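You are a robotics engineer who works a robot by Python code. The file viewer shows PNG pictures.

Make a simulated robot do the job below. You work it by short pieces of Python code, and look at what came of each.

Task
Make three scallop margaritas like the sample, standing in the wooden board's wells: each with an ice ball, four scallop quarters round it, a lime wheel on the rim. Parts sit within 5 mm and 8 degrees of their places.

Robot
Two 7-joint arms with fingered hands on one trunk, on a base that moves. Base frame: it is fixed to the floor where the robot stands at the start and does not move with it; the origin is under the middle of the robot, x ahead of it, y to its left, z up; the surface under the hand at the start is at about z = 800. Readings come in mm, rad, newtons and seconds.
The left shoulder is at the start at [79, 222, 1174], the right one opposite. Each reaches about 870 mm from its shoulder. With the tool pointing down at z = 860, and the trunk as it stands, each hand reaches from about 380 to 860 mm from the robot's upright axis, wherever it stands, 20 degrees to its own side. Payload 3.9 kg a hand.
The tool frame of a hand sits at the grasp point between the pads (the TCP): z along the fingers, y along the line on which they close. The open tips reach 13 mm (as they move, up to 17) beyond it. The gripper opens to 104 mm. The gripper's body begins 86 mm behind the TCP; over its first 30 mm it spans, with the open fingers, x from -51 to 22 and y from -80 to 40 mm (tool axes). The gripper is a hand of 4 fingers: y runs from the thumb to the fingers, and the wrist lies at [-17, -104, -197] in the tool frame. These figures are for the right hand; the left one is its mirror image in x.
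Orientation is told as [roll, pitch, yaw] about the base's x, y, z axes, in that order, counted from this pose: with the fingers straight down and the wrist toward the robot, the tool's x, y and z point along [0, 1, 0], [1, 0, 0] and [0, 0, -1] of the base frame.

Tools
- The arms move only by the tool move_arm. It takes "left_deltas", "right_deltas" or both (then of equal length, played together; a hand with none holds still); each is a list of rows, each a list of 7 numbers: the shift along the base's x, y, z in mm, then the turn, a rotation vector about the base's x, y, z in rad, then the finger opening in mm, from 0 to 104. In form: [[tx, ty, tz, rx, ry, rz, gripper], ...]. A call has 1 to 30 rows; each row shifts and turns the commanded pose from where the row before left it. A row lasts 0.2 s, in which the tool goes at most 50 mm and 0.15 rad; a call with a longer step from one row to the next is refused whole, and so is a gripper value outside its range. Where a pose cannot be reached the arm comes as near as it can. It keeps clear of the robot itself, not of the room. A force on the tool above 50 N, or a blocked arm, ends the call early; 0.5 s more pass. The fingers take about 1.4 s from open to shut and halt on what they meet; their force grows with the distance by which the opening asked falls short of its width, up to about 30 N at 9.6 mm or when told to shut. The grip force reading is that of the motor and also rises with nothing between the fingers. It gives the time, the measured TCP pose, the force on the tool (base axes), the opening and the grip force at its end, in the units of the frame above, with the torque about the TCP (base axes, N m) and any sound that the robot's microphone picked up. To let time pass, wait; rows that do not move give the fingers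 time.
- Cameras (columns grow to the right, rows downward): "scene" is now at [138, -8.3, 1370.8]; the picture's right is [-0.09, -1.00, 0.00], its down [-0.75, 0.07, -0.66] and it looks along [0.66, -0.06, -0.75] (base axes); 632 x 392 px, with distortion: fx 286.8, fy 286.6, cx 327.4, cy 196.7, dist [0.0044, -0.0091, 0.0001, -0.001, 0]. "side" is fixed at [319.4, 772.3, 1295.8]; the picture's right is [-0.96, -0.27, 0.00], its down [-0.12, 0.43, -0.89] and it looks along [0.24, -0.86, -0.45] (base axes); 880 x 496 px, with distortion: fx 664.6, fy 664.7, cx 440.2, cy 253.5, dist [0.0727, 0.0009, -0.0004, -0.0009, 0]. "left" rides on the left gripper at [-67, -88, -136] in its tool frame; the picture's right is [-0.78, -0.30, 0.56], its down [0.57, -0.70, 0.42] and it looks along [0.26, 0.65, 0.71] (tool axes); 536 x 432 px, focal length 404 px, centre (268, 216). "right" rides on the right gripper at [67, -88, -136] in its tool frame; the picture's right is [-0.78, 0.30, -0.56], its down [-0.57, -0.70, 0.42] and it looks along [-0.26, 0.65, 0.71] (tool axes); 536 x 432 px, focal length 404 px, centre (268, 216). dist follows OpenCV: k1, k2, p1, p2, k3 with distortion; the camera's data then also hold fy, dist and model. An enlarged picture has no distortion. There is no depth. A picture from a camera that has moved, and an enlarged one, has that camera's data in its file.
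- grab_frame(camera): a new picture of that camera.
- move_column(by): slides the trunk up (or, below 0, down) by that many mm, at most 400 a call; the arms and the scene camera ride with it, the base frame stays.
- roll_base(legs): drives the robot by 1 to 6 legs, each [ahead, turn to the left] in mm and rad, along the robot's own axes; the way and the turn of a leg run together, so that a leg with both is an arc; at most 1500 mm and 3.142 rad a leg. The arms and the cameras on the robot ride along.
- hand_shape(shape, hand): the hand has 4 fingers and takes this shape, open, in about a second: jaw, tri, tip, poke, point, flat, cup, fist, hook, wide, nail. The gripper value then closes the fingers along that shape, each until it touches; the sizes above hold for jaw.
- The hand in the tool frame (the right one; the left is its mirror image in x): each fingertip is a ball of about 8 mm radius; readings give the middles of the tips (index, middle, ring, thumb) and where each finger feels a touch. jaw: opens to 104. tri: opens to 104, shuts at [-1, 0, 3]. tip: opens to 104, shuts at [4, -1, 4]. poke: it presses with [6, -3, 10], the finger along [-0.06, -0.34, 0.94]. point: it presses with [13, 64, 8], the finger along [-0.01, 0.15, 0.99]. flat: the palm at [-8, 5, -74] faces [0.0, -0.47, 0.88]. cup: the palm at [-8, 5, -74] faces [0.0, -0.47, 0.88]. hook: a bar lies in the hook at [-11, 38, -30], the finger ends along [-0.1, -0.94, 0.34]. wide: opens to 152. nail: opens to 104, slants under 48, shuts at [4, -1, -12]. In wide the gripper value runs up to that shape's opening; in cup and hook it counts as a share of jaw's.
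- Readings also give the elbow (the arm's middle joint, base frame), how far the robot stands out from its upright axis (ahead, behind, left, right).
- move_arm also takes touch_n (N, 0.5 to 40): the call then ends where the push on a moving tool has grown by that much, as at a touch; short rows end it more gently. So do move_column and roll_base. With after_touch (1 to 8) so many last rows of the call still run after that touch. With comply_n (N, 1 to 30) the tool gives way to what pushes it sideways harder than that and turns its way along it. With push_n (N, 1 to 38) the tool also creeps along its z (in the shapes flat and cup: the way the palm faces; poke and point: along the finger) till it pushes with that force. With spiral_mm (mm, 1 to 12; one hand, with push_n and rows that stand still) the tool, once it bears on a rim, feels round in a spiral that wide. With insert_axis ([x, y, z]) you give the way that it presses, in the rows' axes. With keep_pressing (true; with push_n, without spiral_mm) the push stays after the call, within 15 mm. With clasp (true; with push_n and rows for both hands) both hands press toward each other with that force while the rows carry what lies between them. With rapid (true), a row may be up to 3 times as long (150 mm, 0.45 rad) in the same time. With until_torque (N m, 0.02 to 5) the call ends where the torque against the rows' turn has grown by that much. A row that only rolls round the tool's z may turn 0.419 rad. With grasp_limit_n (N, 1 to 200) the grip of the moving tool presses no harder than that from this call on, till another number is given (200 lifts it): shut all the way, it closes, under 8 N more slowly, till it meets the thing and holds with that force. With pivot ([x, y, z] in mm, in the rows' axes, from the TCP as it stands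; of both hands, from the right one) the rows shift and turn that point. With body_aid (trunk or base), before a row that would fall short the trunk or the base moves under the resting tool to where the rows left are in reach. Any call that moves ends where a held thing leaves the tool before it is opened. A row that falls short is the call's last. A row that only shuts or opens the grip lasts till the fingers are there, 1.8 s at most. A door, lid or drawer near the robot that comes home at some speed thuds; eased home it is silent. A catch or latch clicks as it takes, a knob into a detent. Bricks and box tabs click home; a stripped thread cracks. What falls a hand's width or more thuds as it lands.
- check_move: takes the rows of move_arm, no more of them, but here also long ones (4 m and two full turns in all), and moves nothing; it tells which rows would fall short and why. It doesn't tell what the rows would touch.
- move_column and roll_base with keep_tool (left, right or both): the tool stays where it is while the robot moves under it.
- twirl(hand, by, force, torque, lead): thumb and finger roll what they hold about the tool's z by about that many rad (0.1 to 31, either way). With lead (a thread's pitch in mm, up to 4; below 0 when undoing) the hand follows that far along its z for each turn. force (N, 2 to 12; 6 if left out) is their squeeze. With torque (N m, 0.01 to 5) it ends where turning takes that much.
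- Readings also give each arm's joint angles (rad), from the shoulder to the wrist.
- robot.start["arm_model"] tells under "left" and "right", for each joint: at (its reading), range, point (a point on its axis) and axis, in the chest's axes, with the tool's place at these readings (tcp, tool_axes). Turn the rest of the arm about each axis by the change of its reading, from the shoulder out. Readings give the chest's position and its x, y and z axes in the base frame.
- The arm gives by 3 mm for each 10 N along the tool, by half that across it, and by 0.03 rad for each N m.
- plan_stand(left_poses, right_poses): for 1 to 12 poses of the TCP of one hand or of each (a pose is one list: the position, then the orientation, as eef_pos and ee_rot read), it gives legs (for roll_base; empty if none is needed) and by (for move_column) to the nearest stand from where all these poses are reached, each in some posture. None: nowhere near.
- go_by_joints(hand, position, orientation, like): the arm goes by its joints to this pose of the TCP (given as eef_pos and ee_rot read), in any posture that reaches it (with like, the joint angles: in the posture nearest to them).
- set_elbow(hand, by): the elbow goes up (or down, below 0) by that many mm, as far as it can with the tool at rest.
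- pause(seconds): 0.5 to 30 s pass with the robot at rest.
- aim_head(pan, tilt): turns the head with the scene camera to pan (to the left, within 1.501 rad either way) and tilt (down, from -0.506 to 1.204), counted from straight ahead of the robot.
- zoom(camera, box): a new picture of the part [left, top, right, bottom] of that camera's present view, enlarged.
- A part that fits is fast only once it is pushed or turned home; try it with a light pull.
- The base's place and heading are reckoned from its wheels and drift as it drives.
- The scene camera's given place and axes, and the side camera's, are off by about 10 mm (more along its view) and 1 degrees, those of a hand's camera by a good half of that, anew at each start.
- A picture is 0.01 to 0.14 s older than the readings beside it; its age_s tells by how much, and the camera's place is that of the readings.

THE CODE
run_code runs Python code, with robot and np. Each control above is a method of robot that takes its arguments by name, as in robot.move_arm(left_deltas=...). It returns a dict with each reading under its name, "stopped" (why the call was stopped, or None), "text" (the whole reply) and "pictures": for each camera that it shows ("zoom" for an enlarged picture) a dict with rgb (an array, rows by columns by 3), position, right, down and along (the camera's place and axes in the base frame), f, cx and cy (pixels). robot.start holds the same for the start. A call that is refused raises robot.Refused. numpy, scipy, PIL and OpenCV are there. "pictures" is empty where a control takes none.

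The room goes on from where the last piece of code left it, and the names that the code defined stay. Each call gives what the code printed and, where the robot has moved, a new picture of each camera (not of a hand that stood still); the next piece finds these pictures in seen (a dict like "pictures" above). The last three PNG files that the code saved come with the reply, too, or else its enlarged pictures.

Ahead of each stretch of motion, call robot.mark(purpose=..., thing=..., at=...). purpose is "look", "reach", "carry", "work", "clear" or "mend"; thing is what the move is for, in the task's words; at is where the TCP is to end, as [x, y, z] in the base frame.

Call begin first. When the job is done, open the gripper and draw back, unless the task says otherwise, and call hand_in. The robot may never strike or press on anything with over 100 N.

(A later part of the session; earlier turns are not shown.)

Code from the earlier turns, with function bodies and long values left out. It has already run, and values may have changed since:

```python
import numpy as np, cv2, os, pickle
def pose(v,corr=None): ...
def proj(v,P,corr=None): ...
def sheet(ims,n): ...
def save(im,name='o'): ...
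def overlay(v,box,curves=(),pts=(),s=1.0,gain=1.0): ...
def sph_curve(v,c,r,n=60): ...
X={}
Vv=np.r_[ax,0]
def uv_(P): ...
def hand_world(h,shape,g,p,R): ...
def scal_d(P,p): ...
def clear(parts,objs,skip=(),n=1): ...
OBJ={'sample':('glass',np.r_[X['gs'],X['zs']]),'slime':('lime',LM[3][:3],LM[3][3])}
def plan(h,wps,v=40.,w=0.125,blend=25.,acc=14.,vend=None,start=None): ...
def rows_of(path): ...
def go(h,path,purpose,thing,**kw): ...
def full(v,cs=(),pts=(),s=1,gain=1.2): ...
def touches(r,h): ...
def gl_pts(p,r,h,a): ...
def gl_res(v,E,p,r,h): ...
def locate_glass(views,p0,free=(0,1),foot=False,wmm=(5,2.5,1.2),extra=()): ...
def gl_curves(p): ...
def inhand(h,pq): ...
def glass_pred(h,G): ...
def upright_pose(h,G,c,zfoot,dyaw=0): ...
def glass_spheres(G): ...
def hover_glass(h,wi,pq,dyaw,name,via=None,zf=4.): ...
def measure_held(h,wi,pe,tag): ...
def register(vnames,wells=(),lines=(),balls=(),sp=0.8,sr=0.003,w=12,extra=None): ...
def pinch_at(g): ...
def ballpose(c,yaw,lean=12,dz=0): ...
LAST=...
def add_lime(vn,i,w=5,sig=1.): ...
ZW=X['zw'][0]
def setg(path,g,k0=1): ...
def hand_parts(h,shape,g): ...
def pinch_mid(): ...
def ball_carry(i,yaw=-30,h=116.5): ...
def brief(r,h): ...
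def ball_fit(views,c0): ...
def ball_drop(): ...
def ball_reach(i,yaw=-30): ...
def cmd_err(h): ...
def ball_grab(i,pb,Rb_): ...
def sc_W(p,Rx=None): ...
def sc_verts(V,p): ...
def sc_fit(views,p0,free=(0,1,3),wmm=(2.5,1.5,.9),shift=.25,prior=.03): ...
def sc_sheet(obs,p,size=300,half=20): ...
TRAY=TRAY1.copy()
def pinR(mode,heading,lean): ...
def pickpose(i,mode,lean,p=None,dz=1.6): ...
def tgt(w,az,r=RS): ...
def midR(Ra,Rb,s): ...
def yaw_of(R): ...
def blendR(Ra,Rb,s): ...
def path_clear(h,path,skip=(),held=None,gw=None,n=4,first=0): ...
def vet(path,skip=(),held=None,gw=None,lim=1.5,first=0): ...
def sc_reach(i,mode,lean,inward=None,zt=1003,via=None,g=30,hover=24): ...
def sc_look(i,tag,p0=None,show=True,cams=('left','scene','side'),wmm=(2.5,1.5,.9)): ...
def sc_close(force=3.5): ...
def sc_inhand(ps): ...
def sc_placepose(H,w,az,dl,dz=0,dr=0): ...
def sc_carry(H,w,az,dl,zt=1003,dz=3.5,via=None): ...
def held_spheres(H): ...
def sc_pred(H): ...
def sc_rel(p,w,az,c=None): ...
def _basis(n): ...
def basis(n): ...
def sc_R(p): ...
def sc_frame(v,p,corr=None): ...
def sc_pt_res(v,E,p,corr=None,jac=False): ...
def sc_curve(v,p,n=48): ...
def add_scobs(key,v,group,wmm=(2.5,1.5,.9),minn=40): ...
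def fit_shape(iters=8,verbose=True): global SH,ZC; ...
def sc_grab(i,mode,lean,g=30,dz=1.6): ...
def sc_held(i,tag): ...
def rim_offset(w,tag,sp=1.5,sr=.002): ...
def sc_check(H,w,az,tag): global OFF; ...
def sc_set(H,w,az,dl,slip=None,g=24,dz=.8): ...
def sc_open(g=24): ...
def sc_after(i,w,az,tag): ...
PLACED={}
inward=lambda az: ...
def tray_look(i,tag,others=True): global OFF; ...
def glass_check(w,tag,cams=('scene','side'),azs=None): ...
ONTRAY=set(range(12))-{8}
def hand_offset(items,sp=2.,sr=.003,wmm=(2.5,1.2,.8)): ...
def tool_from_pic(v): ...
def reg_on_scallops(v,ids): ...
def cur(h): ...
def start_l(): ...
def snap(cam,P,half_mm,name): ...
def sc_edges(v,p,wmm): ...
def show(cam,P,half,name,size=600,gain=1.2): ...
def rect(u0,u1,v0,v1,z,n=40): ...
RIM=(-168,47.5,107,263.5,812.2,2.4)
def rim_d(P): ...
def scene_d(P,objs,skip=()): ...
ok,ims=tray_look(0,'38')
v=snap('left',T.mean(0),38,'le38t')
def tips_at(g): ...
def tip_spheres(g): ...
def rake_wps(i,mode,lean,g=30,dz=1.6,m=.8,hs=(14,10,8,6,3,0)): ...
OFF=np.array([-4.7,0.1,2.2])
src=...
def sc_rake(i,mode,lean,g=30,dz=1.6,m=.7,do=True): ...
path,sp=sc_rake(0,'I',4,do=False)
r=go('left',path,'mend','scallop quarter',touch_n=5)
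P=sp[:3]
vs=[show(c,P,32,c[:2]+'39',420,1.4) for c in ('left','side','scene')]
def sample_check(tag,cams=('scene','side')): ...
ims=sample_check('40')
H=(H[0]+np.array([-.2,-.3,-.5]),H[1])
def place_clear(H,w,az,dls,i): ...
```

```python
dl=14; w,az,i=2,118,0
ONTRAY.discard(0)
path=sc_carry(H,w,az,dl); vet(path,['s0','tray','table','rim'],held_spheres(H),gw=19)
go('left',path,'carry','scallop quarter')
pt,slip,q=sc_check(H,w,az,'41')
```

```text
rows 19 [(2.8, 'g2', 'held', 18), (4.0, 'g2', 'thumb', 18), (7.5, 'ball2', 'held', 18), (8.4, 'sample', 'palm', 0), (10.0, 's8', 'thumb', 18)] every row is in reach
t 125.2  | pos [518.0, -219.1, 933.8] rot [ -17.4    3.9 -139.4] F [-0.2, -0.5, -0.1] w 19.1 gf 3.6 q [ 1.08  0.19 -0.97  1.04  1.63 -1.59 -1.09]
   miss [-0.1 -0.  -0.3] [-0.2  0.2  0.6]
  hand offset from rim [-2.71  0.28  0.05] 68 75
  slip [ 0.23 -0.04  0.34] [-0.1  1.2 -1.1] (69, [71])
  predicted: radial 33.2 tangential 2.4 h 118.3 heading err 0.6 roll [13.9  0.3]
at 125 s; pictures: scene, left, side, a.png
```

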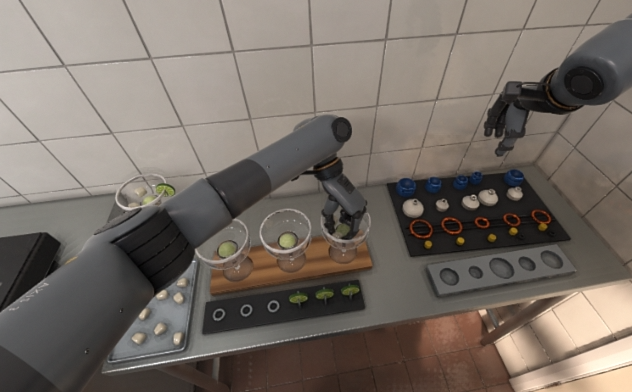

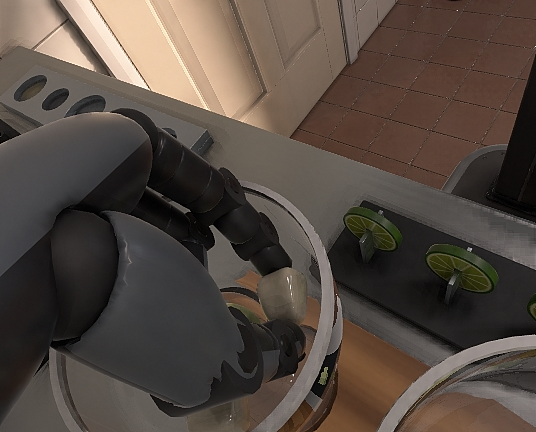

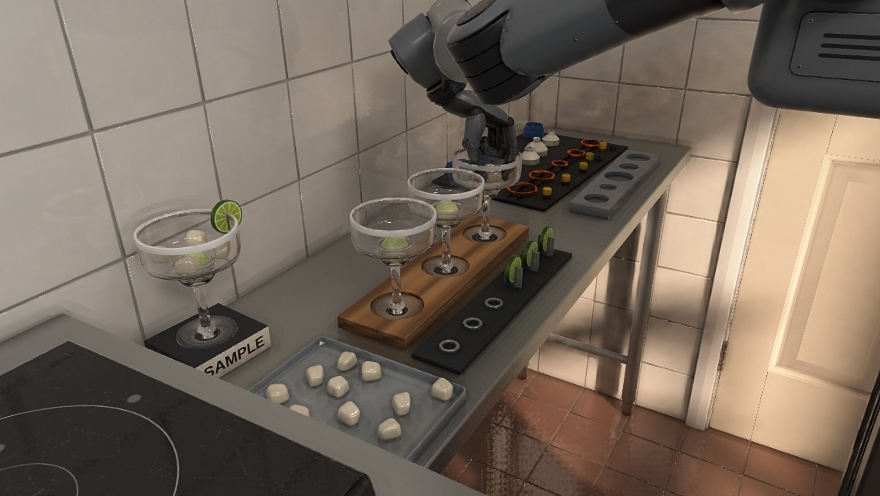

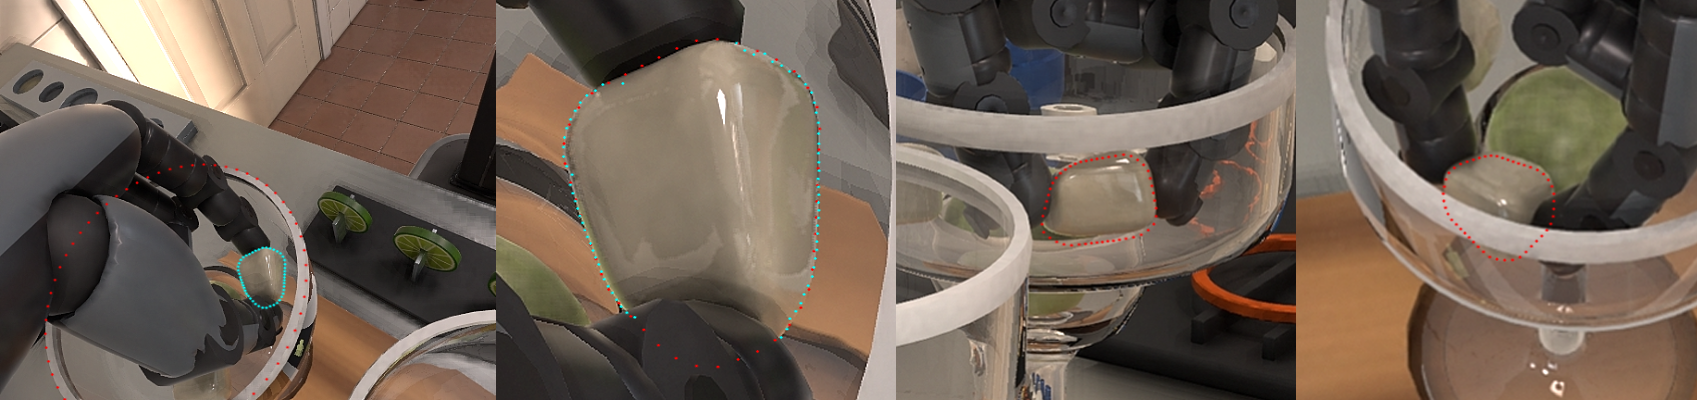

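```python
pt=sc_set(H,w,az,dl,slip[:3]*.7)
F=np.array(LAST['left_force']); print(F); assert np.abs(F).max()<4 and abs(pt[2]-ZW-115.2)<1.2
sc_open()
ims=sc_after(i,w,az,'42')
v=snap('left',np.r_[X['g2b'],ZW+120],70,'le42w'); v['rd']=LAST
p8=PLACED[(2,28)]-np.r_[OFF,0]
save(sheet([ims[0],full(v,[sc_curve(v,p8)],gain=1.5)],2),'a')
```

```text
last step [ 2.65 -0.24 -2.68]
t 126.1  | pos [520.7, -217.9, 932.1] rot [ -17.2    3.9 -139.4] F [0.0, -0.1, -0.7] w 19.1 gf 3.7 q [ 1.09  0.18 -0.97  1.02  1.63 -1.6  -1.11]
  at release: radial 32.0 tangential 0.3 h 116.4 heading err 0.6
[ 0.  -0.1 -0.7]
Traceback (most recent call last):
  File "code100", line 2, in <module>
    F=np.array(LAST['left_force']); print(F); assert np.abs(F).max()<4 and abs(pt[2]-ZW-115.2)<1.2
                                                     ^^^^^^^^^^^^^^^^^^^^^^^^^^^^^^^^^^^^^^^^^^^^^
AssertionError
at 126 s; pictures: scene, left, side
```

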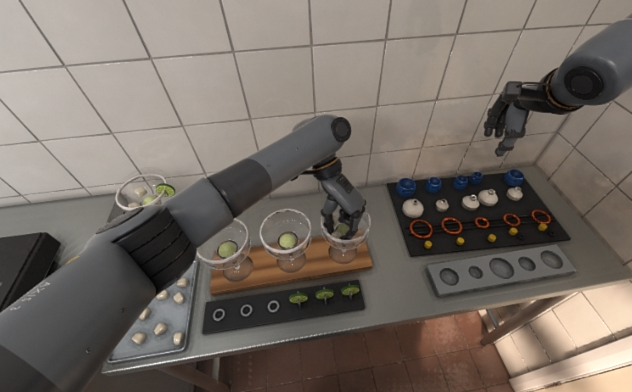

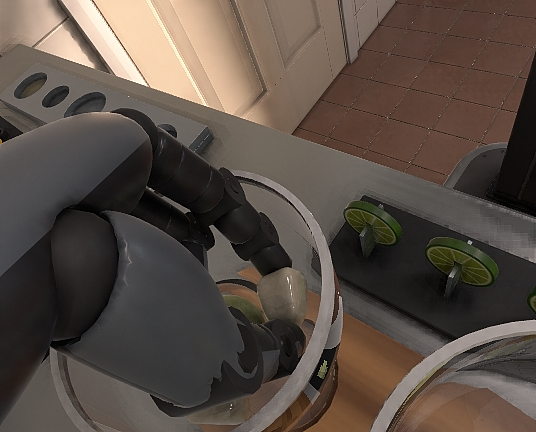

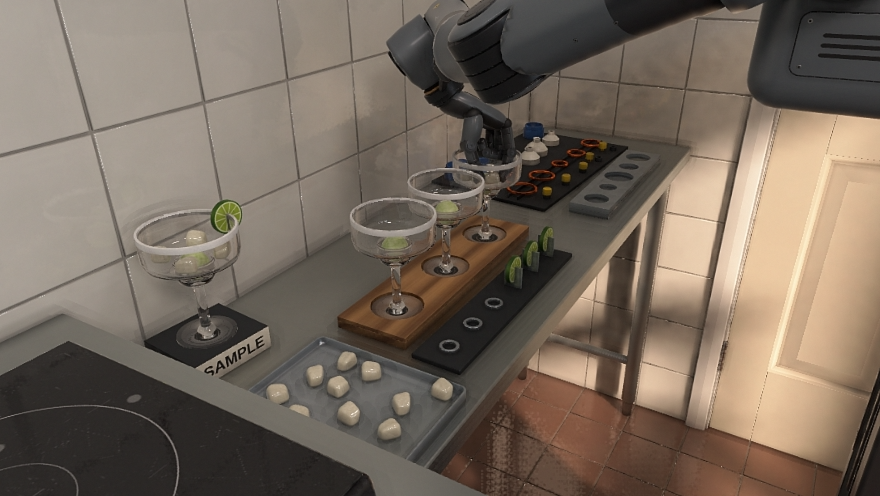

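```python
sc_open()
ims=sc_after(i,w,az,'42')
v=snap('left',np.r_[X['g2b'],ZW+120],70,'le42w'); v['rd']=LAST
p8=PLACED[(2,28)]-np.r_[OFF,0]
save(sheet([ims[0],full(v,[sc_curve(v,p8)],gain=1.5)],2),'a')
```

```text
t 127.2  | pos [520.7, -217.9, 932.2] rot [ -17.2    3.9 -139.4] F [0.8, -0.4, 0.2] w 23.5 gf 0.0 q [ 1.09  0.19 -0.97  1.02  1.63 -1.6  -1.11]
   tips [[-7.5, 18.4, 4.0], [10.6, -3.1, -48.2], [29.3, -7.3, -55.9], [0.0, -19.4, 3.8]] []
  placed: radial 33.3 tangential -0.5 h 114.5 heading err 1.2 (69, [87])
at 127 s; pictures: scene, left, side, a.png
```

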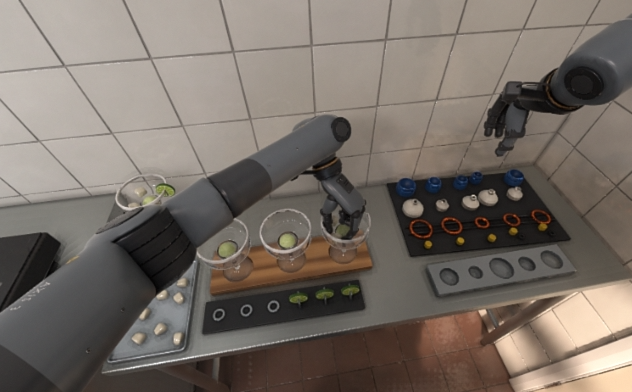

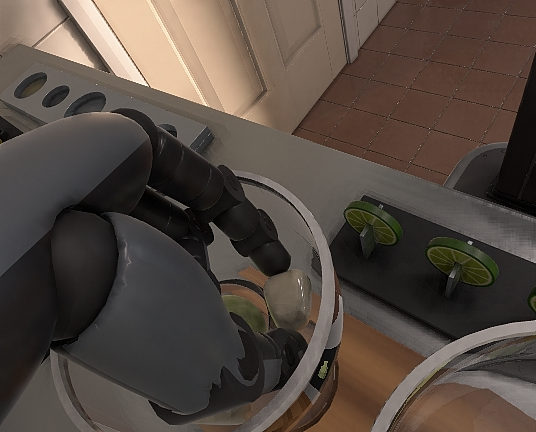

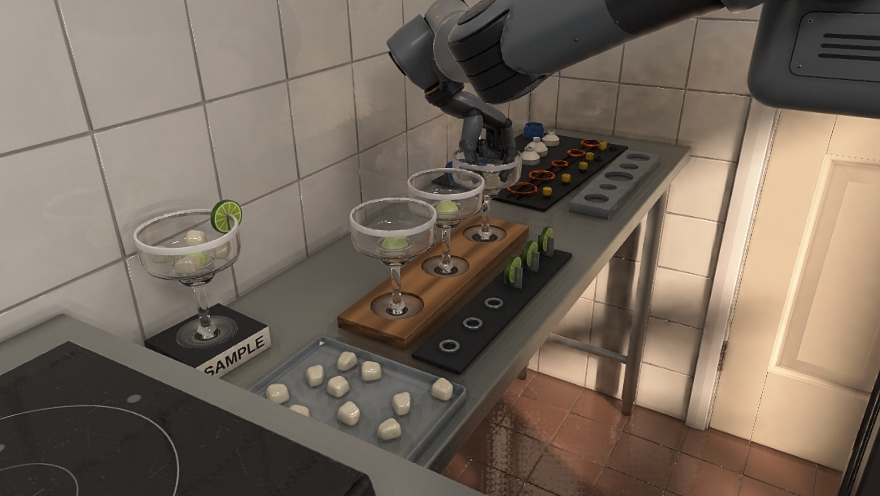

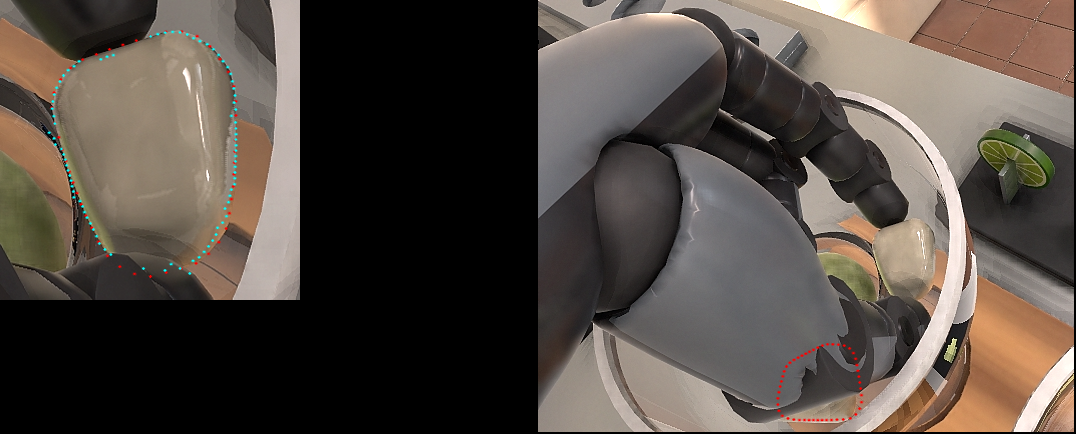

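```python
i,mode,lean=11,'I',15
path=sc_reach(i,mode,lean,inward(118)); vet(path,['s0'])
go('left',path,'reach','scallop quarter')
ok,ims=tray_look(i,'43'); print(ok)
ims2=glass_check(2,'43')
save(sheet(ims,5),'a'); save(sheet(ims2,2),'b')
path,sp=sc_rake(i,mode,lean,do=False); print(np.array(rows_of(path))[:,:3].round(2)); print(path_clear('left',[(p+OFF,R,g) for p,R,g in path],['s11'],n=6))
```

```text
rows 23 [(2.6, 'g2', 'thumb', 0), (7.8, 's8', 'thumb', 0), (12.4, 'ball2', 'index', 0), (14.9, 's11', 'thumb', 22), (18.6, 'rim', 'thumb', 22)] left hand would fall short: row 17 (row 17: joint 1, 4 at its end (1 is at the shoulder); short by 8.0 mm and 0.052 rad; another posture of the arm reaches the last pose; with body_aid the robot looks for a place from which the rows are in reach)
Traceback (most recent call last):
  File "code102", line 2, in <module>
    path=sc_reach(i,mode,lean,inward(118)); vet(path,['s0'])
                                            ~~~^^^^^^^^^^^^^
AssertionError: not clear
at 127 s; pictures: scene, side
```

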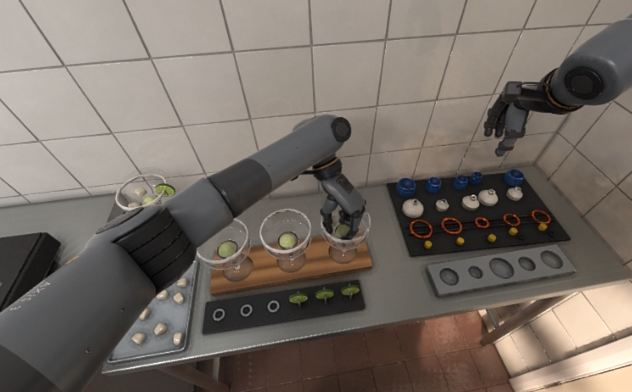

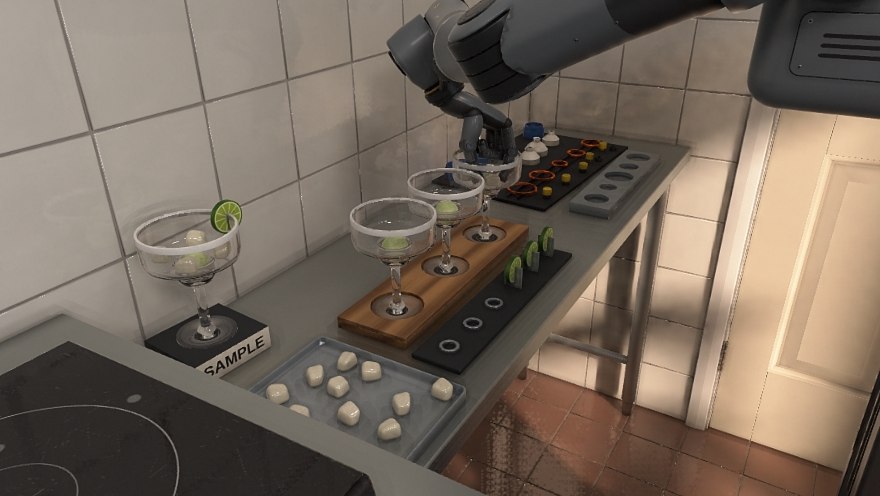

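```python
for via in [(520,175),(540,170),(560,170)]:
    path=sc_reach(i,mode,lean,inward(118),via=via)
    try: vet(path,['s0']); break
    except AssertionError: print('no',via)
else: raise SystemExit
go('left',path,'reach','scallop quarter')
ok,ims=tray_look(i,'43'); print(ok)
ims2=glass_check(2,'43')
save(sheet(ims,5),'a'); save(sheet(ims2,2),'b')
path,sp=sc_rake(i,mode,lean,do=False); print(np.array(rows_of(path))[:,:3].round(2)); print(path_clear('left',[(p+OFF,R,g) for p,R,g in path],['s11'],n=6))
```

```text
rows 23 [(2.6, 'g2', 'thumb', 0), (7.8, 's8', 'thumb', 0), (12.4, 'ball2', 'index', 0), (14.9, 's11', 'thumb', 22), (18.6, 'rim', 'thumb', 22)] every row is in reach
t 132.2  | pos [489.1, 181.7, 842.8] rot [-14.8   3.8  -9.7] F [-0.2, 0.1, -0.5] w 29.7 gf 0.1 q [-0.67  0.93 -0.22  2.22  0.36 -0.65  0.84]
   miss [0.1 0.3 0.3] [-0.2  0.3 -0.5]
  hand offset [-0.11 -0.12  0.03] sd [0.51 0.13 1.12] [([0.0, 0.0], -0.0, 74)]
True
  glass 2 shift [ 0.08 -0.11] 373 378
   az 28 radial 33.9 tangential 0.5 h 114.5 heading err 6.5 (83, [100])
   az 118 radial 34.0 tangential -0.7 h 114.5 heading err 3.1 (55, [80])
  rake [[-1.9, 5.2], [-2.6, 5.2], [-3.2, 5.2], [-3.9, 5.2], [-4.5, 5.2], [-5.1, 5.0], [-5.8, 5.0], [-6.4, 4.5], [-7.1, 4.0], [-7.7, 3.5], [-8.4, 2.2], [-9.0, 0.0]]
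[[ 0.26 -0.14 -2.71]
 [ 0.46 -0.24 -4.74]
 [ 0.46 -0.24 -4.74]
 [ 0.46 -0.24 -4.74]
 [ 2.6  -1.11 -2.2 ]
 [ 3.37 -1.42 -2.61]
 [ 0.75 -0.32 -2.59]]
[(0.5, 'rim', 'thumb', 6), (1.5, 'tray', 'index', 6), (7.1, 'table', 'index', 6), (9.7, 's10', 'ring', 6), (28.9, 's9', 'ring', 6), (30.4, 's2', 'index', 6)]
at 132 s; pictures: scene, left, side, a.png, b.png
```

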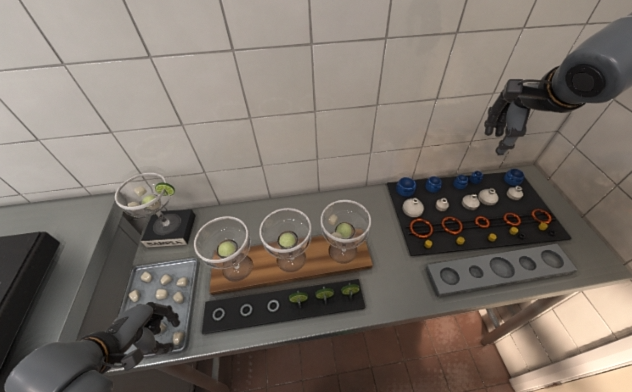

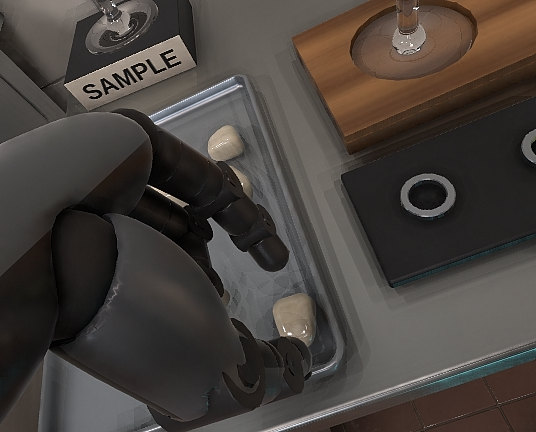

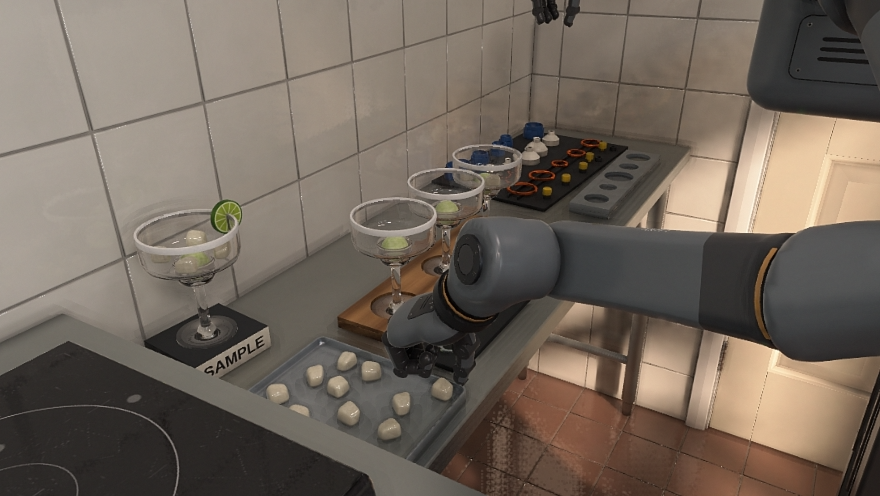

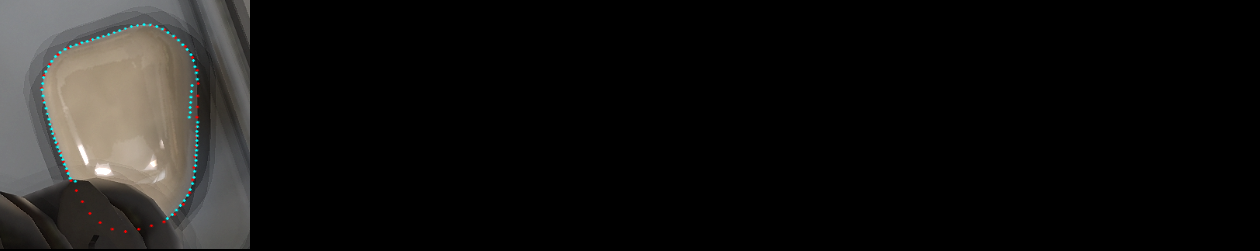

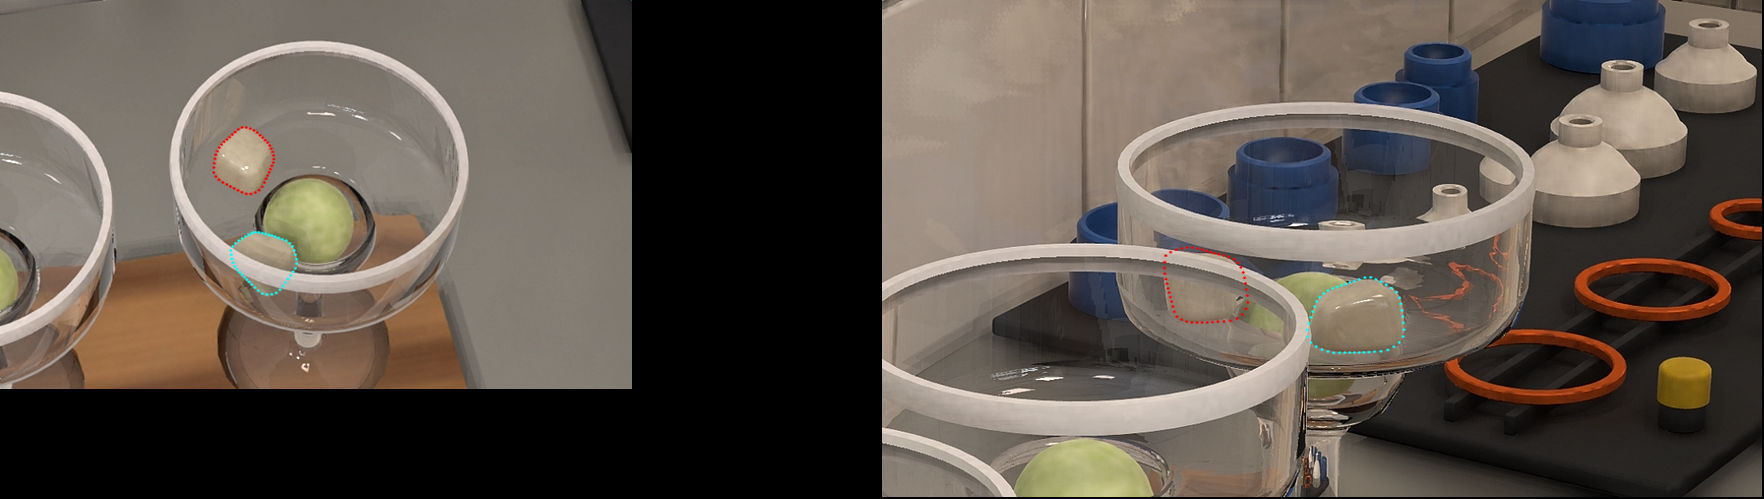

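```python
r=go('left',path,'reach','scallop quarter',touch_n=5)
F=np.array(LAST['left_force']); assert not r['stopped'] and np.abs(F).max()<3, F
TRAY[i]=sp.copy()
sc_close()
H,ph,q,ims=sc_held(i,'44'); save(np.hstack([i_[:398,:398] for i_ in ims]),'a')
place_clear(H,2,208,(3,5,7,9),i)
```

```text
t 134.2 STOP stopped in row 7 (left hand): the force on the tool changed by as much as was asked; the commanded pose now lies on the row's line, as far along as the tool got | pos [495.9, 179.6, 822.8] rot [-14.7   3.9  -9.2] F [-1.4, -0.1, 1.0] w 31.7 gf 0.0 q [-0.61  0.89 -0.27  2.15  0.34 -0.64  0.83]
   miss [-1.   0.5  5. ] [-0.1  0.3  0.1]
Traceback (most recent call last):
  File "code104", line 2, in <module>
    F=np.array(LAST['left_force']); assert not r['stopped'] and np.abs(F).max()<3, F
                                           ^^^^^^^^^^^^^^^^^^^^^^^^^^^^^^^^^^^^^^
AssertionError: [-1.4 -0.1  1. ]
at 134 s; pictures: scene, left, side
```

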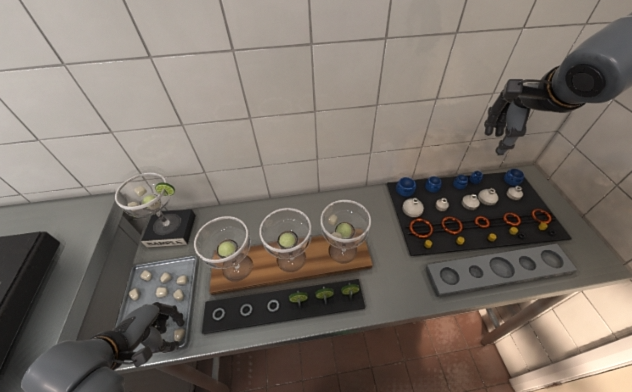

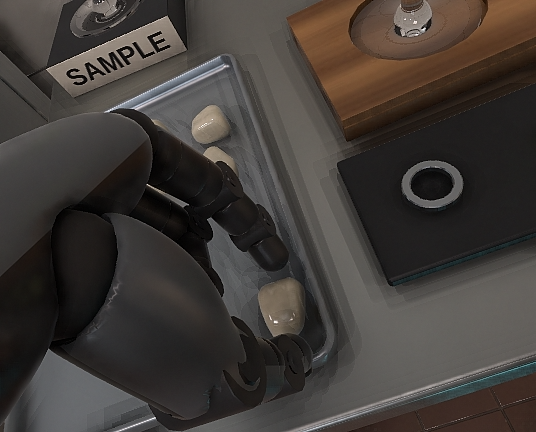

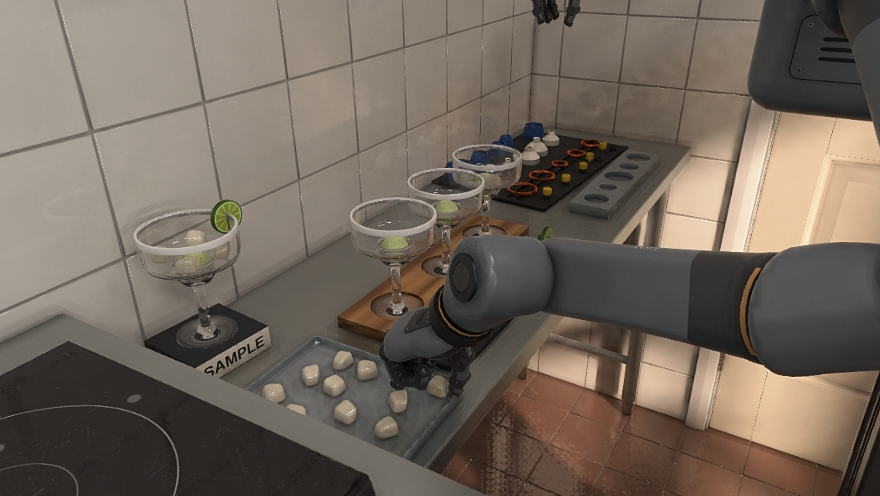

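```python
print(LAST['text'][:900])
p,R=cur('left'); T=np.array(LAST['left_fingertips'])[[0,3]]@R.T+p+OFF; print(T,uv_(T))
ims=[]
for cam in ('side','scene','left'):
    v=snap(cam,T.mean(0),35,cam[:2]+'45t'); 
    cs=[np.vstack([sph_curve(v,t,8,30) for t in T])]
    c=proj(v,T.mean(0)); h=42*v['f']/np.linalg.norm(T.mean(0)-pose(v)[0])
    ims.append(overlay(v,(c[0]-h,c[1]-h*.8,c[0]+h,c[1]+h*.8),cs,s=320/h,gain=1.8))
save(sheet(ims,3),'a')
TRAY_OLD={j:TRAY[j].copy() for j in range(12)}
def tray_survey(tag,guess=(0,0),wmm=(5,3,1.8,1),ids=None):
    out={}; ims=[]
    for j in sorted(ONTRAY if ids is None else ids):
        p0=TRAY[j]+np.r_[guess,0,0]; good=[]
        for cam in ('side','scene'):
            v=snap(cam,p0[:3],24,'%s%s_%d'%(cam[:2],tag,j)); p,q,o=sc_fit([v],p0,shift=.01,wmm=wmm)
            ims+=sc_sheet(o,p,160,20)
            if q[0]>60: good.append((v,p,q))
        if good:
            p,q,o=sc_fit([g[0] for g in good],np.mean([g[1] for g in good],0),shift=.25,wmm=(1.5,.9)); out[j]=p
            print(j,(p-TRAY[j])[:2].round(1),np.degrees(p[3]-TRAY[j][3]).round(1),q,[(g[0]['cam'],(g[1]-TRAY[j])[:2].round(1).tolist(),float(np.degrees(g[1][3]-TRAY[j][3]).round(1))) for g in good])
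        else: print(j,'not seen')
    return out,ims
out,ims=tray_survey('45',(4,-1)); save(sheet(ims,10),'b')
```

```text
t: 134.2
left_eef_pos: [495.9, 179.6, 822.8]
left_ee_rot: [-0.257, 0.068, -0.161]
left_force: [-1.4, -0.1, 1.0]
left_wrist_torque: [-0.02, 0.07, -0.02]
left_grip_width: 31.7
left_grip_force: 0.0
left_shape: tip
left_fingertips: [[-9.0, 22.2, 4.0], [11.2, -2.9, -45.6], [30.0, -7.1, -53.7], [-0.4, -23.9, 3.2]]
left_touch: [-, -, -, [4.8, -25.7, 10.3]]
left_joint angles: [-0.614, 0.89, -0.269, 2.152, 0.337, -0.639, 0.831]
left_elbow: [133.7, 421.7, 1138.9]
right_eef_pos: [470.2, -531.3, 1129.0]
right_ee_rot: [0.005, -0.005, -0.56]
right_force: [0.1, 0.1, -0.8]
right_wrist_torque: [0.01, 0.0, 0.03]
right_grip_width: 40.2
right_grip_force: 0.0
right_shape: wide
right_fingertips: [[8.6, 28.0, 4.2], [-11.3, 28.2, 4.7], [-32.3, 28.2, 0.3], [-0.2, -29.7, 2.5]]
right_joint angles: [1.695, 1.826, -1.773, 1.869, -1.735, 0.871, -2.386]
right_elbow: [37.8, -517.6, 1402.5]
left joints allow a turn abou
[[516.19 165.88 820.54]
 [472.06 181.68 822.27]] [[-112.35  119.67]
 [-159.    124.24]]
1 [5.8 0.2] 0.0 (197, [100, 100]) [('side', [5.6, 0.2], 1.6), ('scene', [6.1, 0.2], 1.0)]
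2 [ 6.4 -0.7] 1.2 (196, [100, 100]) [('side', [6.2, -0.8], 0.8), ('scene', [6.7, -0.6], 1.8)]
3 [5.3 0.3] -0.4 (198, [100, 100]) [('side', [5.0, 0.3], -0.5), ('scene', [5.5, 0.3], 0.0)]
4 [5.7 0. ] 2.0 (200, [100, 100]) [('side', [5.5, -0.1], 2.0), ('scene', [5.9, 0.1], 1.5)]
5 [5.  1.3] 1.7 (176, [76, 100]) [('side', [4.9, 1.3], -0.3), ('scene', [5.3, 1.4], 1.5)]
6 [4.7 0.8] 0.6 (100, [100]) [('scene', [4.7, 0.8], 0.6)]
7 [ 4.8 -1.4] 0.3 (96, [97]) [('side', [4.8, -1.5], 0.2)]
9 [ 3.9 -1.6] 0.6 (99, [99]) [('side', [4.0, -1.7], 0.8)]
10 [ 5.  -3.5] 1.4 (92, [100]) [('side', [5.0, -3.5], 1.4)]
11 [ 6.1 -3. ] 2.0 (158, [99, 77]) [('side', [6.3, -4.4], 1.2), ('scene', [6.2, -2.7], 2.0)]
at 134 s; pictures: a.png, b.png
```

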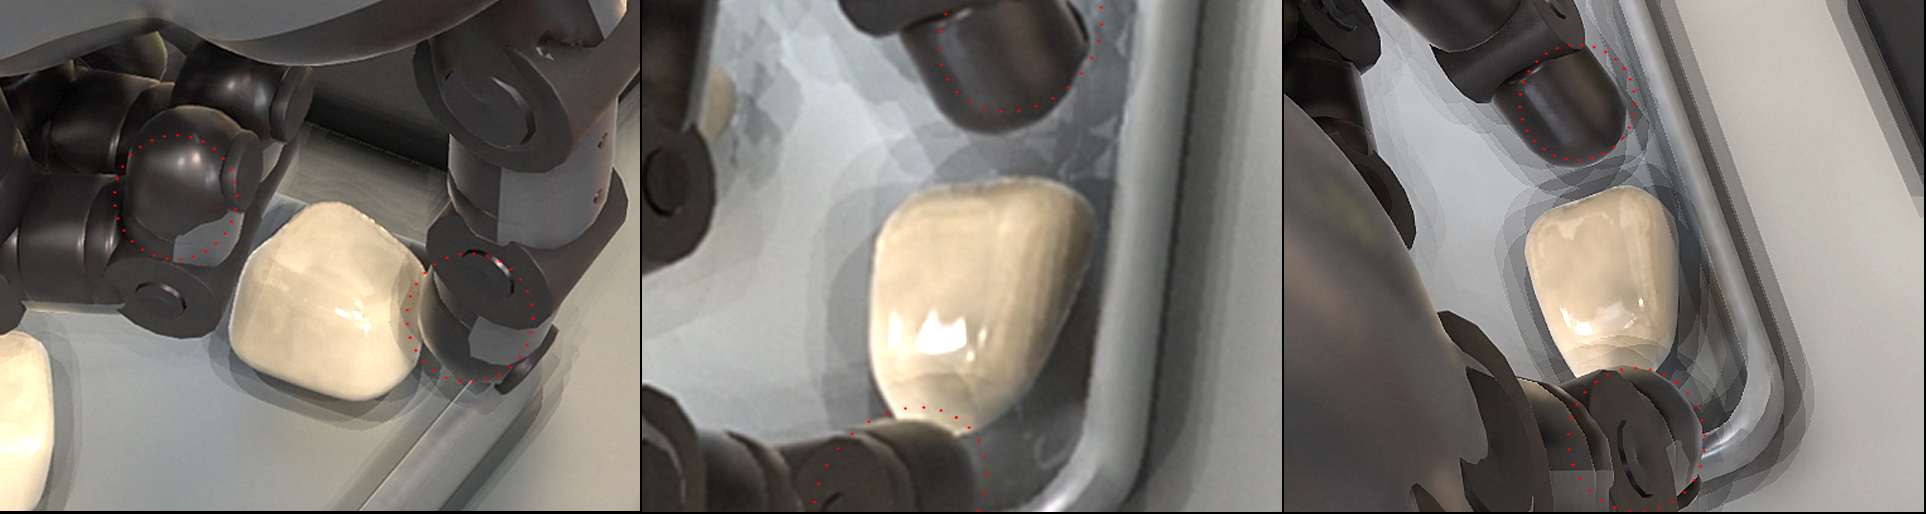

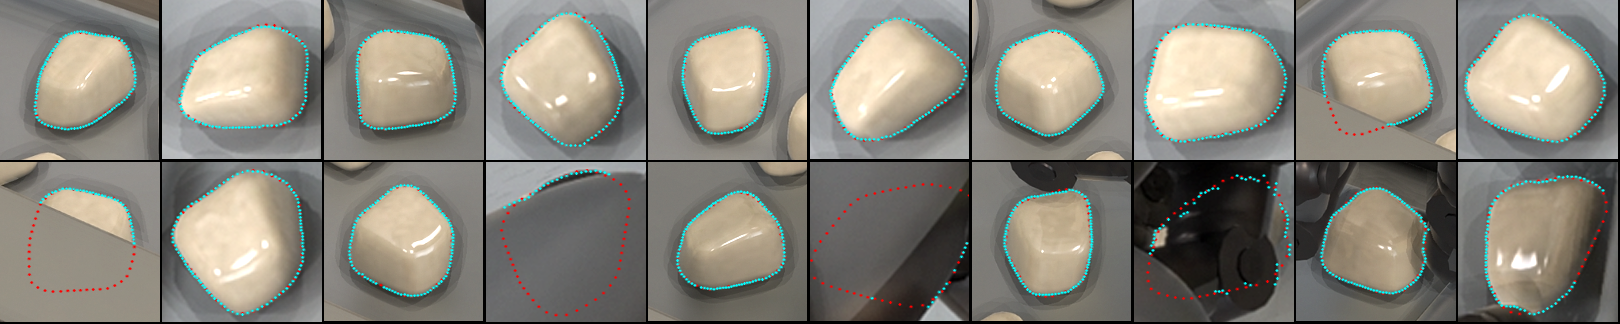

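```python
ids=[1,2,3,4,5,6,7,9]
A=np.array([TRAY_OLD[j][:2] for j in ids]); B=np.array([out[j][:2] for j in ids]); ca,cb=A.mean(0),B.mean(0)
th=np.arctan2(np.cross(A-ca,B-cb).sum(),((A-ca)*(B-cb)).sum()); Rt=np.array([[np.cos(th),-np.sin(th)],[np.sin(th),np.cos(th)]]); print(np.degrees(th),cb-ca,(B-((A-ca)@Rt.T+cb)).round(1).tolist())
TT=(Rt,ca,cb)
for j in sorted(ONTRAY):
    TRAY[j]=np.r_[(TRAY_OLD[j][:2]-ca)@Rt.T+cb,TRAY_OLD[j][2],TRAY_OLD[j][3]+th]
TRAY[11]=np.r_[(TRAY_OLD[11][:2]-np.array([8.3,-3.5])*0-ca)@Rt.T+cb,814.46,TRAY_OLD[11][3]+th]
print('10',TRAY[10],out[10]); print('11',TRAY[11],out[11])
```

```text
1.1085131682524056 [ 5.21 -0.15] [[-0.5, 0.1], [0.3, -0.1], [-0.4, -0.3], [0.3, 0.1], [0.2, 0.2], [0.4, 0.5], [0.2, -0.7], [-0.5, 0.1]]
10 [528.3  212.78 814.46   2.06] [528.06 210.99 814.46   2.07]
11 [492.01 176.3  814.46   2.76] [492.16 175.68 814.46   2.78]
at 134 s; pictures: none, as the robot has not moved
```

```python
src='''
def rim_d(P):
    Rt,ca,cb=TT; Q=uv_((P[:,:2]-cb)@Rt+ca); u0,u1,v0,v1,z,r=RIM; c=np.array([(u0+u1)/2,(v0+v1)/2]); h=np.array([(u1-u0)/2,(v1-v0)/2])-5
    d=np.abs(Q-c)-h; s=np.linalg.norm(np.maximum(d,0),axis=1)+np.minimum(d.max(1),0)-5
    return np.hypot(s,np.maximum(P[:,2]-z,0))-r
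def tip_spheres(g):
    T=tips_at(g); out=[np.c_[T,[8,8]]]
    for x in (-4,0,4):
        out+=[np.c_[T+[[x,5.5,6.3],[x,-5.5,6.3]],[1.8,1.8]],np.c_[T+[[x,1.5,5.3],[x,-1.5,5.3]],[3,3]],np.c_[T+[[x*.8,8,3.5],[x*.8,-8,3.5]],[1.5,1.5]]]
    return np.vstack(out)
'''
open('lib12.py','a').write(src); exec(src)
TRAY[11][:2]=[492.1,176.0]
for j in ONTRAY: OBJ['s%d'%j]=('scal',TRAY[j])
p,R=cur('left'); S4=tip_spheres(30); print('now',(rim_d(S4[:,:3]@R.T+p+OFF)-S4[:,3]).round(1))
pp,Rp,hd,o=rake_wps(i,mode,lean,m=1.2); print(o); d=p+OFF-pp; print('now s,h',d@hd,np.cross(hd,d)[2],d[2])
for s in np.arange(0,-15,-1.):
    h=12
    while h>0 and (rim_d(pp+S4[:,:3]@Rp.T+hd*s+[0,0,h-.25])-S4[:,3]).min()>=1.2: h-=.25
    print(s,h,end=' | ')
```

```text
now [ 4.6  0.5  3.8  2.2  3.   1.3  6.5  6.   7.3  1.5  6.3  0.2  9.   5.5 11.   0.9  9.9 -0.8 11.8  5. ]
[(14, np.float64(-0.0), [8.4, 7.2]), (10, np.float64(-0.0), [6.6, 4.9]), (8, np.float64(-0.0), [6.0, 3.9]), (6, np.float64(-7.5), [12.9, -3.6]), (3, np.float64(-10.0), [15.2, -7.3]), (0, np.float64(-18.0), [23.2, -13.8])]
now s,h -1.361175571005781 -0.1708359067516852 5.036709702483108
0.0 7.25 | -1.0 7.25 | -2.0 7.25 | -3.0 7.0 | -4.0 6.75 | -5.0 7.0 | -6.0 6.75 | -7.0 6.25 | -8.0 5.75 | -9.0 4.75 | -10.0 2.5 | -11.0 3.0 | -12.0 3.5 | -13.0 3.75 | -14.0 4.25 |
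at 134 s; pictures: none, as the robot has not moved
```

```python
lat=np.cross([0,0,1],hd); lat*=np.sign(lat@Vv)
def rc(s,l,h): return (rim_d(pp+S4[:,:3]@Rp.T+hd*s+lat*l+[0,0,h])-S4[:,3]).min().round(1)
pts=[(-1.6,.2,8),(-5,.8,7.8),(-8,1.4,6.8),(-10.5,1.9,4.6),(-11.3,2.1,2),(-11.5,2.2,0.3)]
print([rc(*a) for a in pts])
wps=[(pp-OFF+hd*s+lat*l+[0,0,h],Rp,30) for s,l,h in pts]
path=setg(plan('left',wps,v=3.6,acc=4,blend=1.5,start=cur('left')),30); print(np.array(rows_of(path))[:,:3].round(2))
r=go('left',path,'mend','scallop quarter',touch_n=4); touches(r,'left')
sp=TRAY[i].copy(); sp[:3]+=hd*-11.5+lat*1.5
vs=[show(c,sp[:3],32,c[:2]+'46',420,1.4) for c in ('left','side','scene')]
save(np.hstack([i_ for _,i_ in vs]),'a')
o_,ims=tray_survey('46',ids=[1,3,10],wmm=(4,2,1))
```

```text
[np.float64(2.0), np.float64(2.3), np.float64(2.3), np.float64(2.7), np.float64(2.0), np.float64(1.3)]
[[ 0.19 -0.05  2.44]
 [ 2.6  -0.54  0.38]
 [ 2.97 -0.57 -0.76]
 [ 2.52 -0.46 -1.74]
 [ 1.45 -0.24 -2.65]
 [ 0.44 -0.01 -2.4 ]]
t 136.1  | pos [506.7, 177.0, 818.0] rot [-14.4   3.3  -8.3] F [0.1, 0.6, 0.3] w 30.8 gf 0.0 q [-0.58  0.86 -0.28  2.12  0.31 -0.65  0.84]
   miss [-0.2  0.2 -0.1] [ 0.1 -0.3 -0.1]
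   tips [[-9.0, 22.2, 4.0], [11.2, -2.9, -45.6], [30.0, -7.1, -53.7], [-0.4, -23.9, 3.2]] ['left_touch: [-, -, -, [0.8, -31.6, 6.1]]']
1 [1.7 0. ] -0.6 (197, [100, 100]) [('side', [1.4, 0.1], -0.8), ('scene', [1.9, 0.1], 0.1)]
3 [ 1.6 -0.1] -0.4 (199, [100, 100]) [('side', [1.4, -0.2], -0.3), ('scene', [1.8, -0.0], -0.9)]
10 [ 2.  -1.7] -0.0 (98, [100]) [('side', [2.1, -1.7], 0.1)]
at 136 s; pictures: scene, left, side, a.png
```

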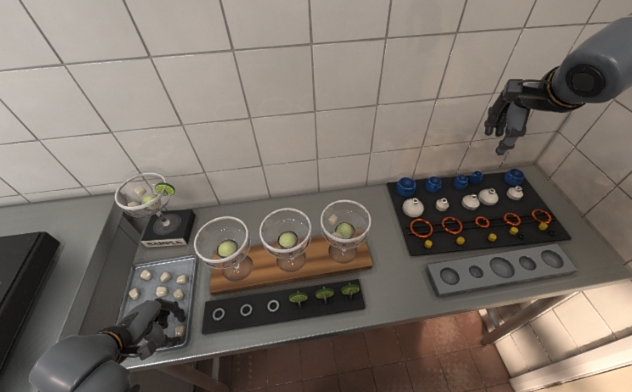

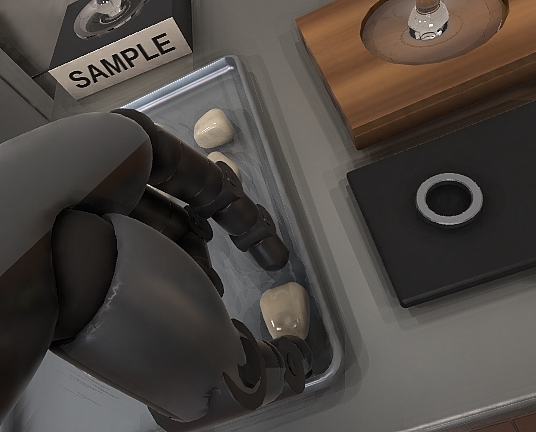

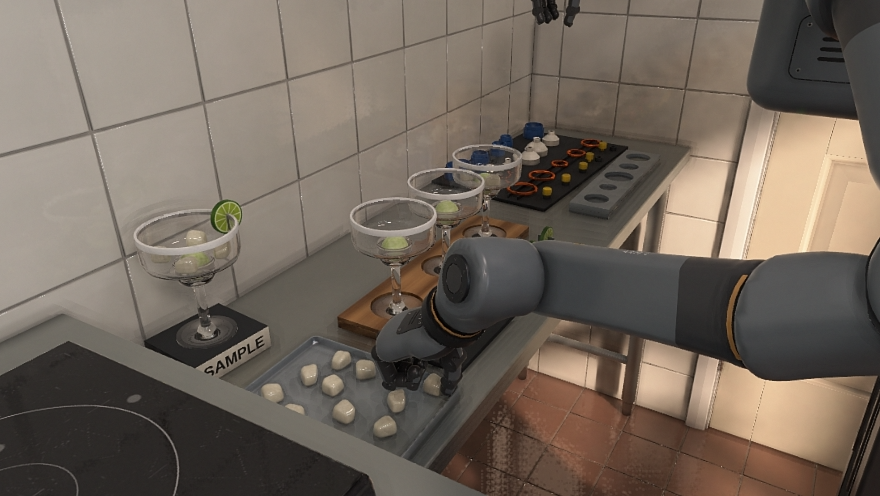

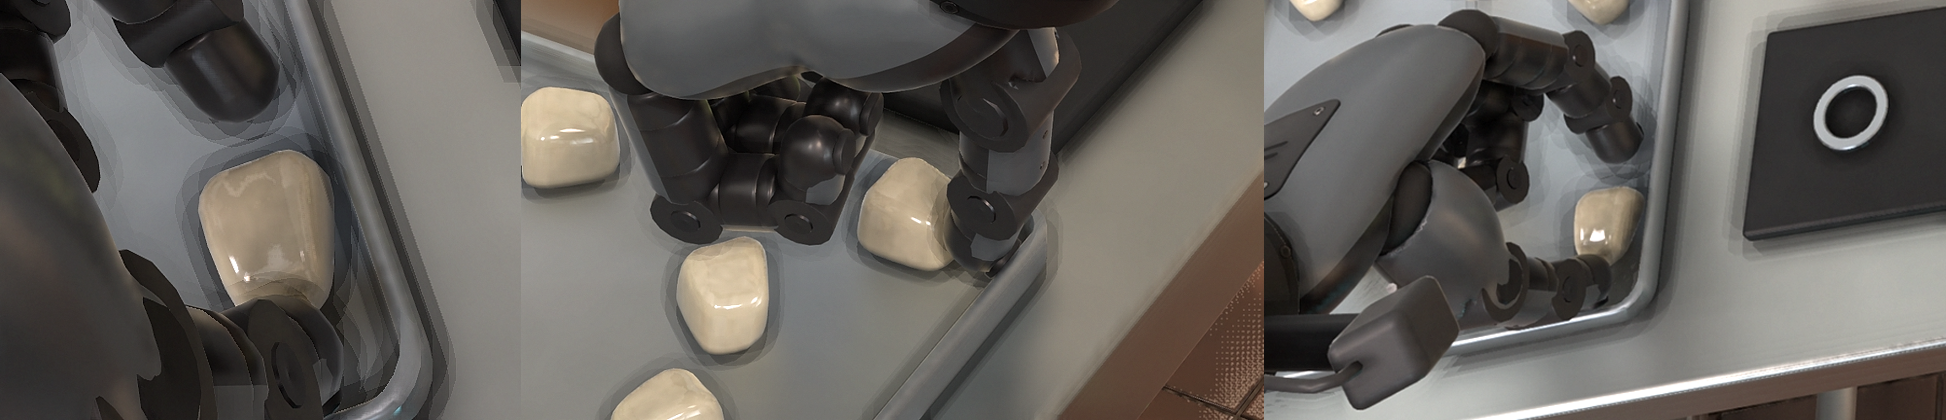

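```python
def tray_shift(d,th=0.):
    global TT
    Rt,ca,cb=TT; R2=np.array([[np.cos(th),-np.sin(th)],[np.sin(th),np.cos(th)]])
    for j in ONTRAY: TRAY[j]=np.r_[(TRAY[j][:2]-cb)@R2.T+cb+d,TRAY[j][2],TRAY[j][3]+th]; OBJ['s%d'%j]=('scal',TRAY[j])
    TT=(R2@Rt,ca,cb+d)
tray_shift(np.array([1.65,-.05]))
TRAY[11]=sp.copy()
robot.mark(purpose='reach',thing='scallop quarter',at=[float(x) for x in cur('left')[0]])
sc_close()
H,ph,q,ims=sc_held(i,'47'); save(np.hstack([i_[:398,:398] for i_ in ims]),'a')
place_clear(H,2,208,(3,5,7,9),i)
```

```text
t 137.2  | pos [506.5, 177.1, 818.0] rot [-14.5   3.3  -8.2] F [-0.1, -1.4, 0.3] w 19.0 gf 3.2 q [-0.58  0.86 -0.28  2.12  0.31 -0.65  0.84]
   tips [[-7.7, 14.1, 3.2], [11.6, -4.1, -47.6], [29.6, -6.8, -57.1], [0.0, -17.5, 2.8]] ['left_touch: [[-6.8, 8.9, 4.3], -, -, [-1.8, -11.6, 4.3]]']
  moved by [-1.65 -0.41] turned 1.5 (63, [66]) | free fit [-1.56 -0.39 -0.21] 1.1 [0.3 1.5]
  in hand [-3.83 -3.56  5.19]
   side [-0.41 -1.12] -1.2 (64, [66])
   scene [-0.38 -0.06] 2.1 (56, [58])
  dl 3 yaw -51.0 [[(0.2, 'g2', 'index'), (12.7, 's0', 'thumb'), (13.1, 'ball2', 'thumb')], [(-0.6, 'g2', 'index'), (12.7, 's0', 'thumb'), (13.4, 's8', 'ring')]]
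  dl 5 yaw -51.0 [[(0.8, 'g2', 'index'), (11.5, 's8', 'ring'), (12.0, 's0', 'thumb')], [(0.1, 'g2', 'index'), (11.5, 's8', 'ring'), (12.0, 's0', 'thumb')]]
  dl 7 yaw -51.0 [[(1.3, 'g2', 'index'), (9.5, 's8', 'ring'), (11.3, 's0', 'thumb')], [(0.6, 'g2', 'index'), (9.5, 's8', 'ring'), (11.3, 's0', 'thumb')]]
  dl 9 yaw -51.0 [[(1.7, 'g2', 'index'), (7.6, 's8', 'ring'), (10.6, 's0', 'thumb')], [(1.2, 'g2', 'index'), (7.6, 's8', 'ring'), (10.6, 's0', 'thumb')]]
at 137 s; pictures: scene, left, side, a.png
```

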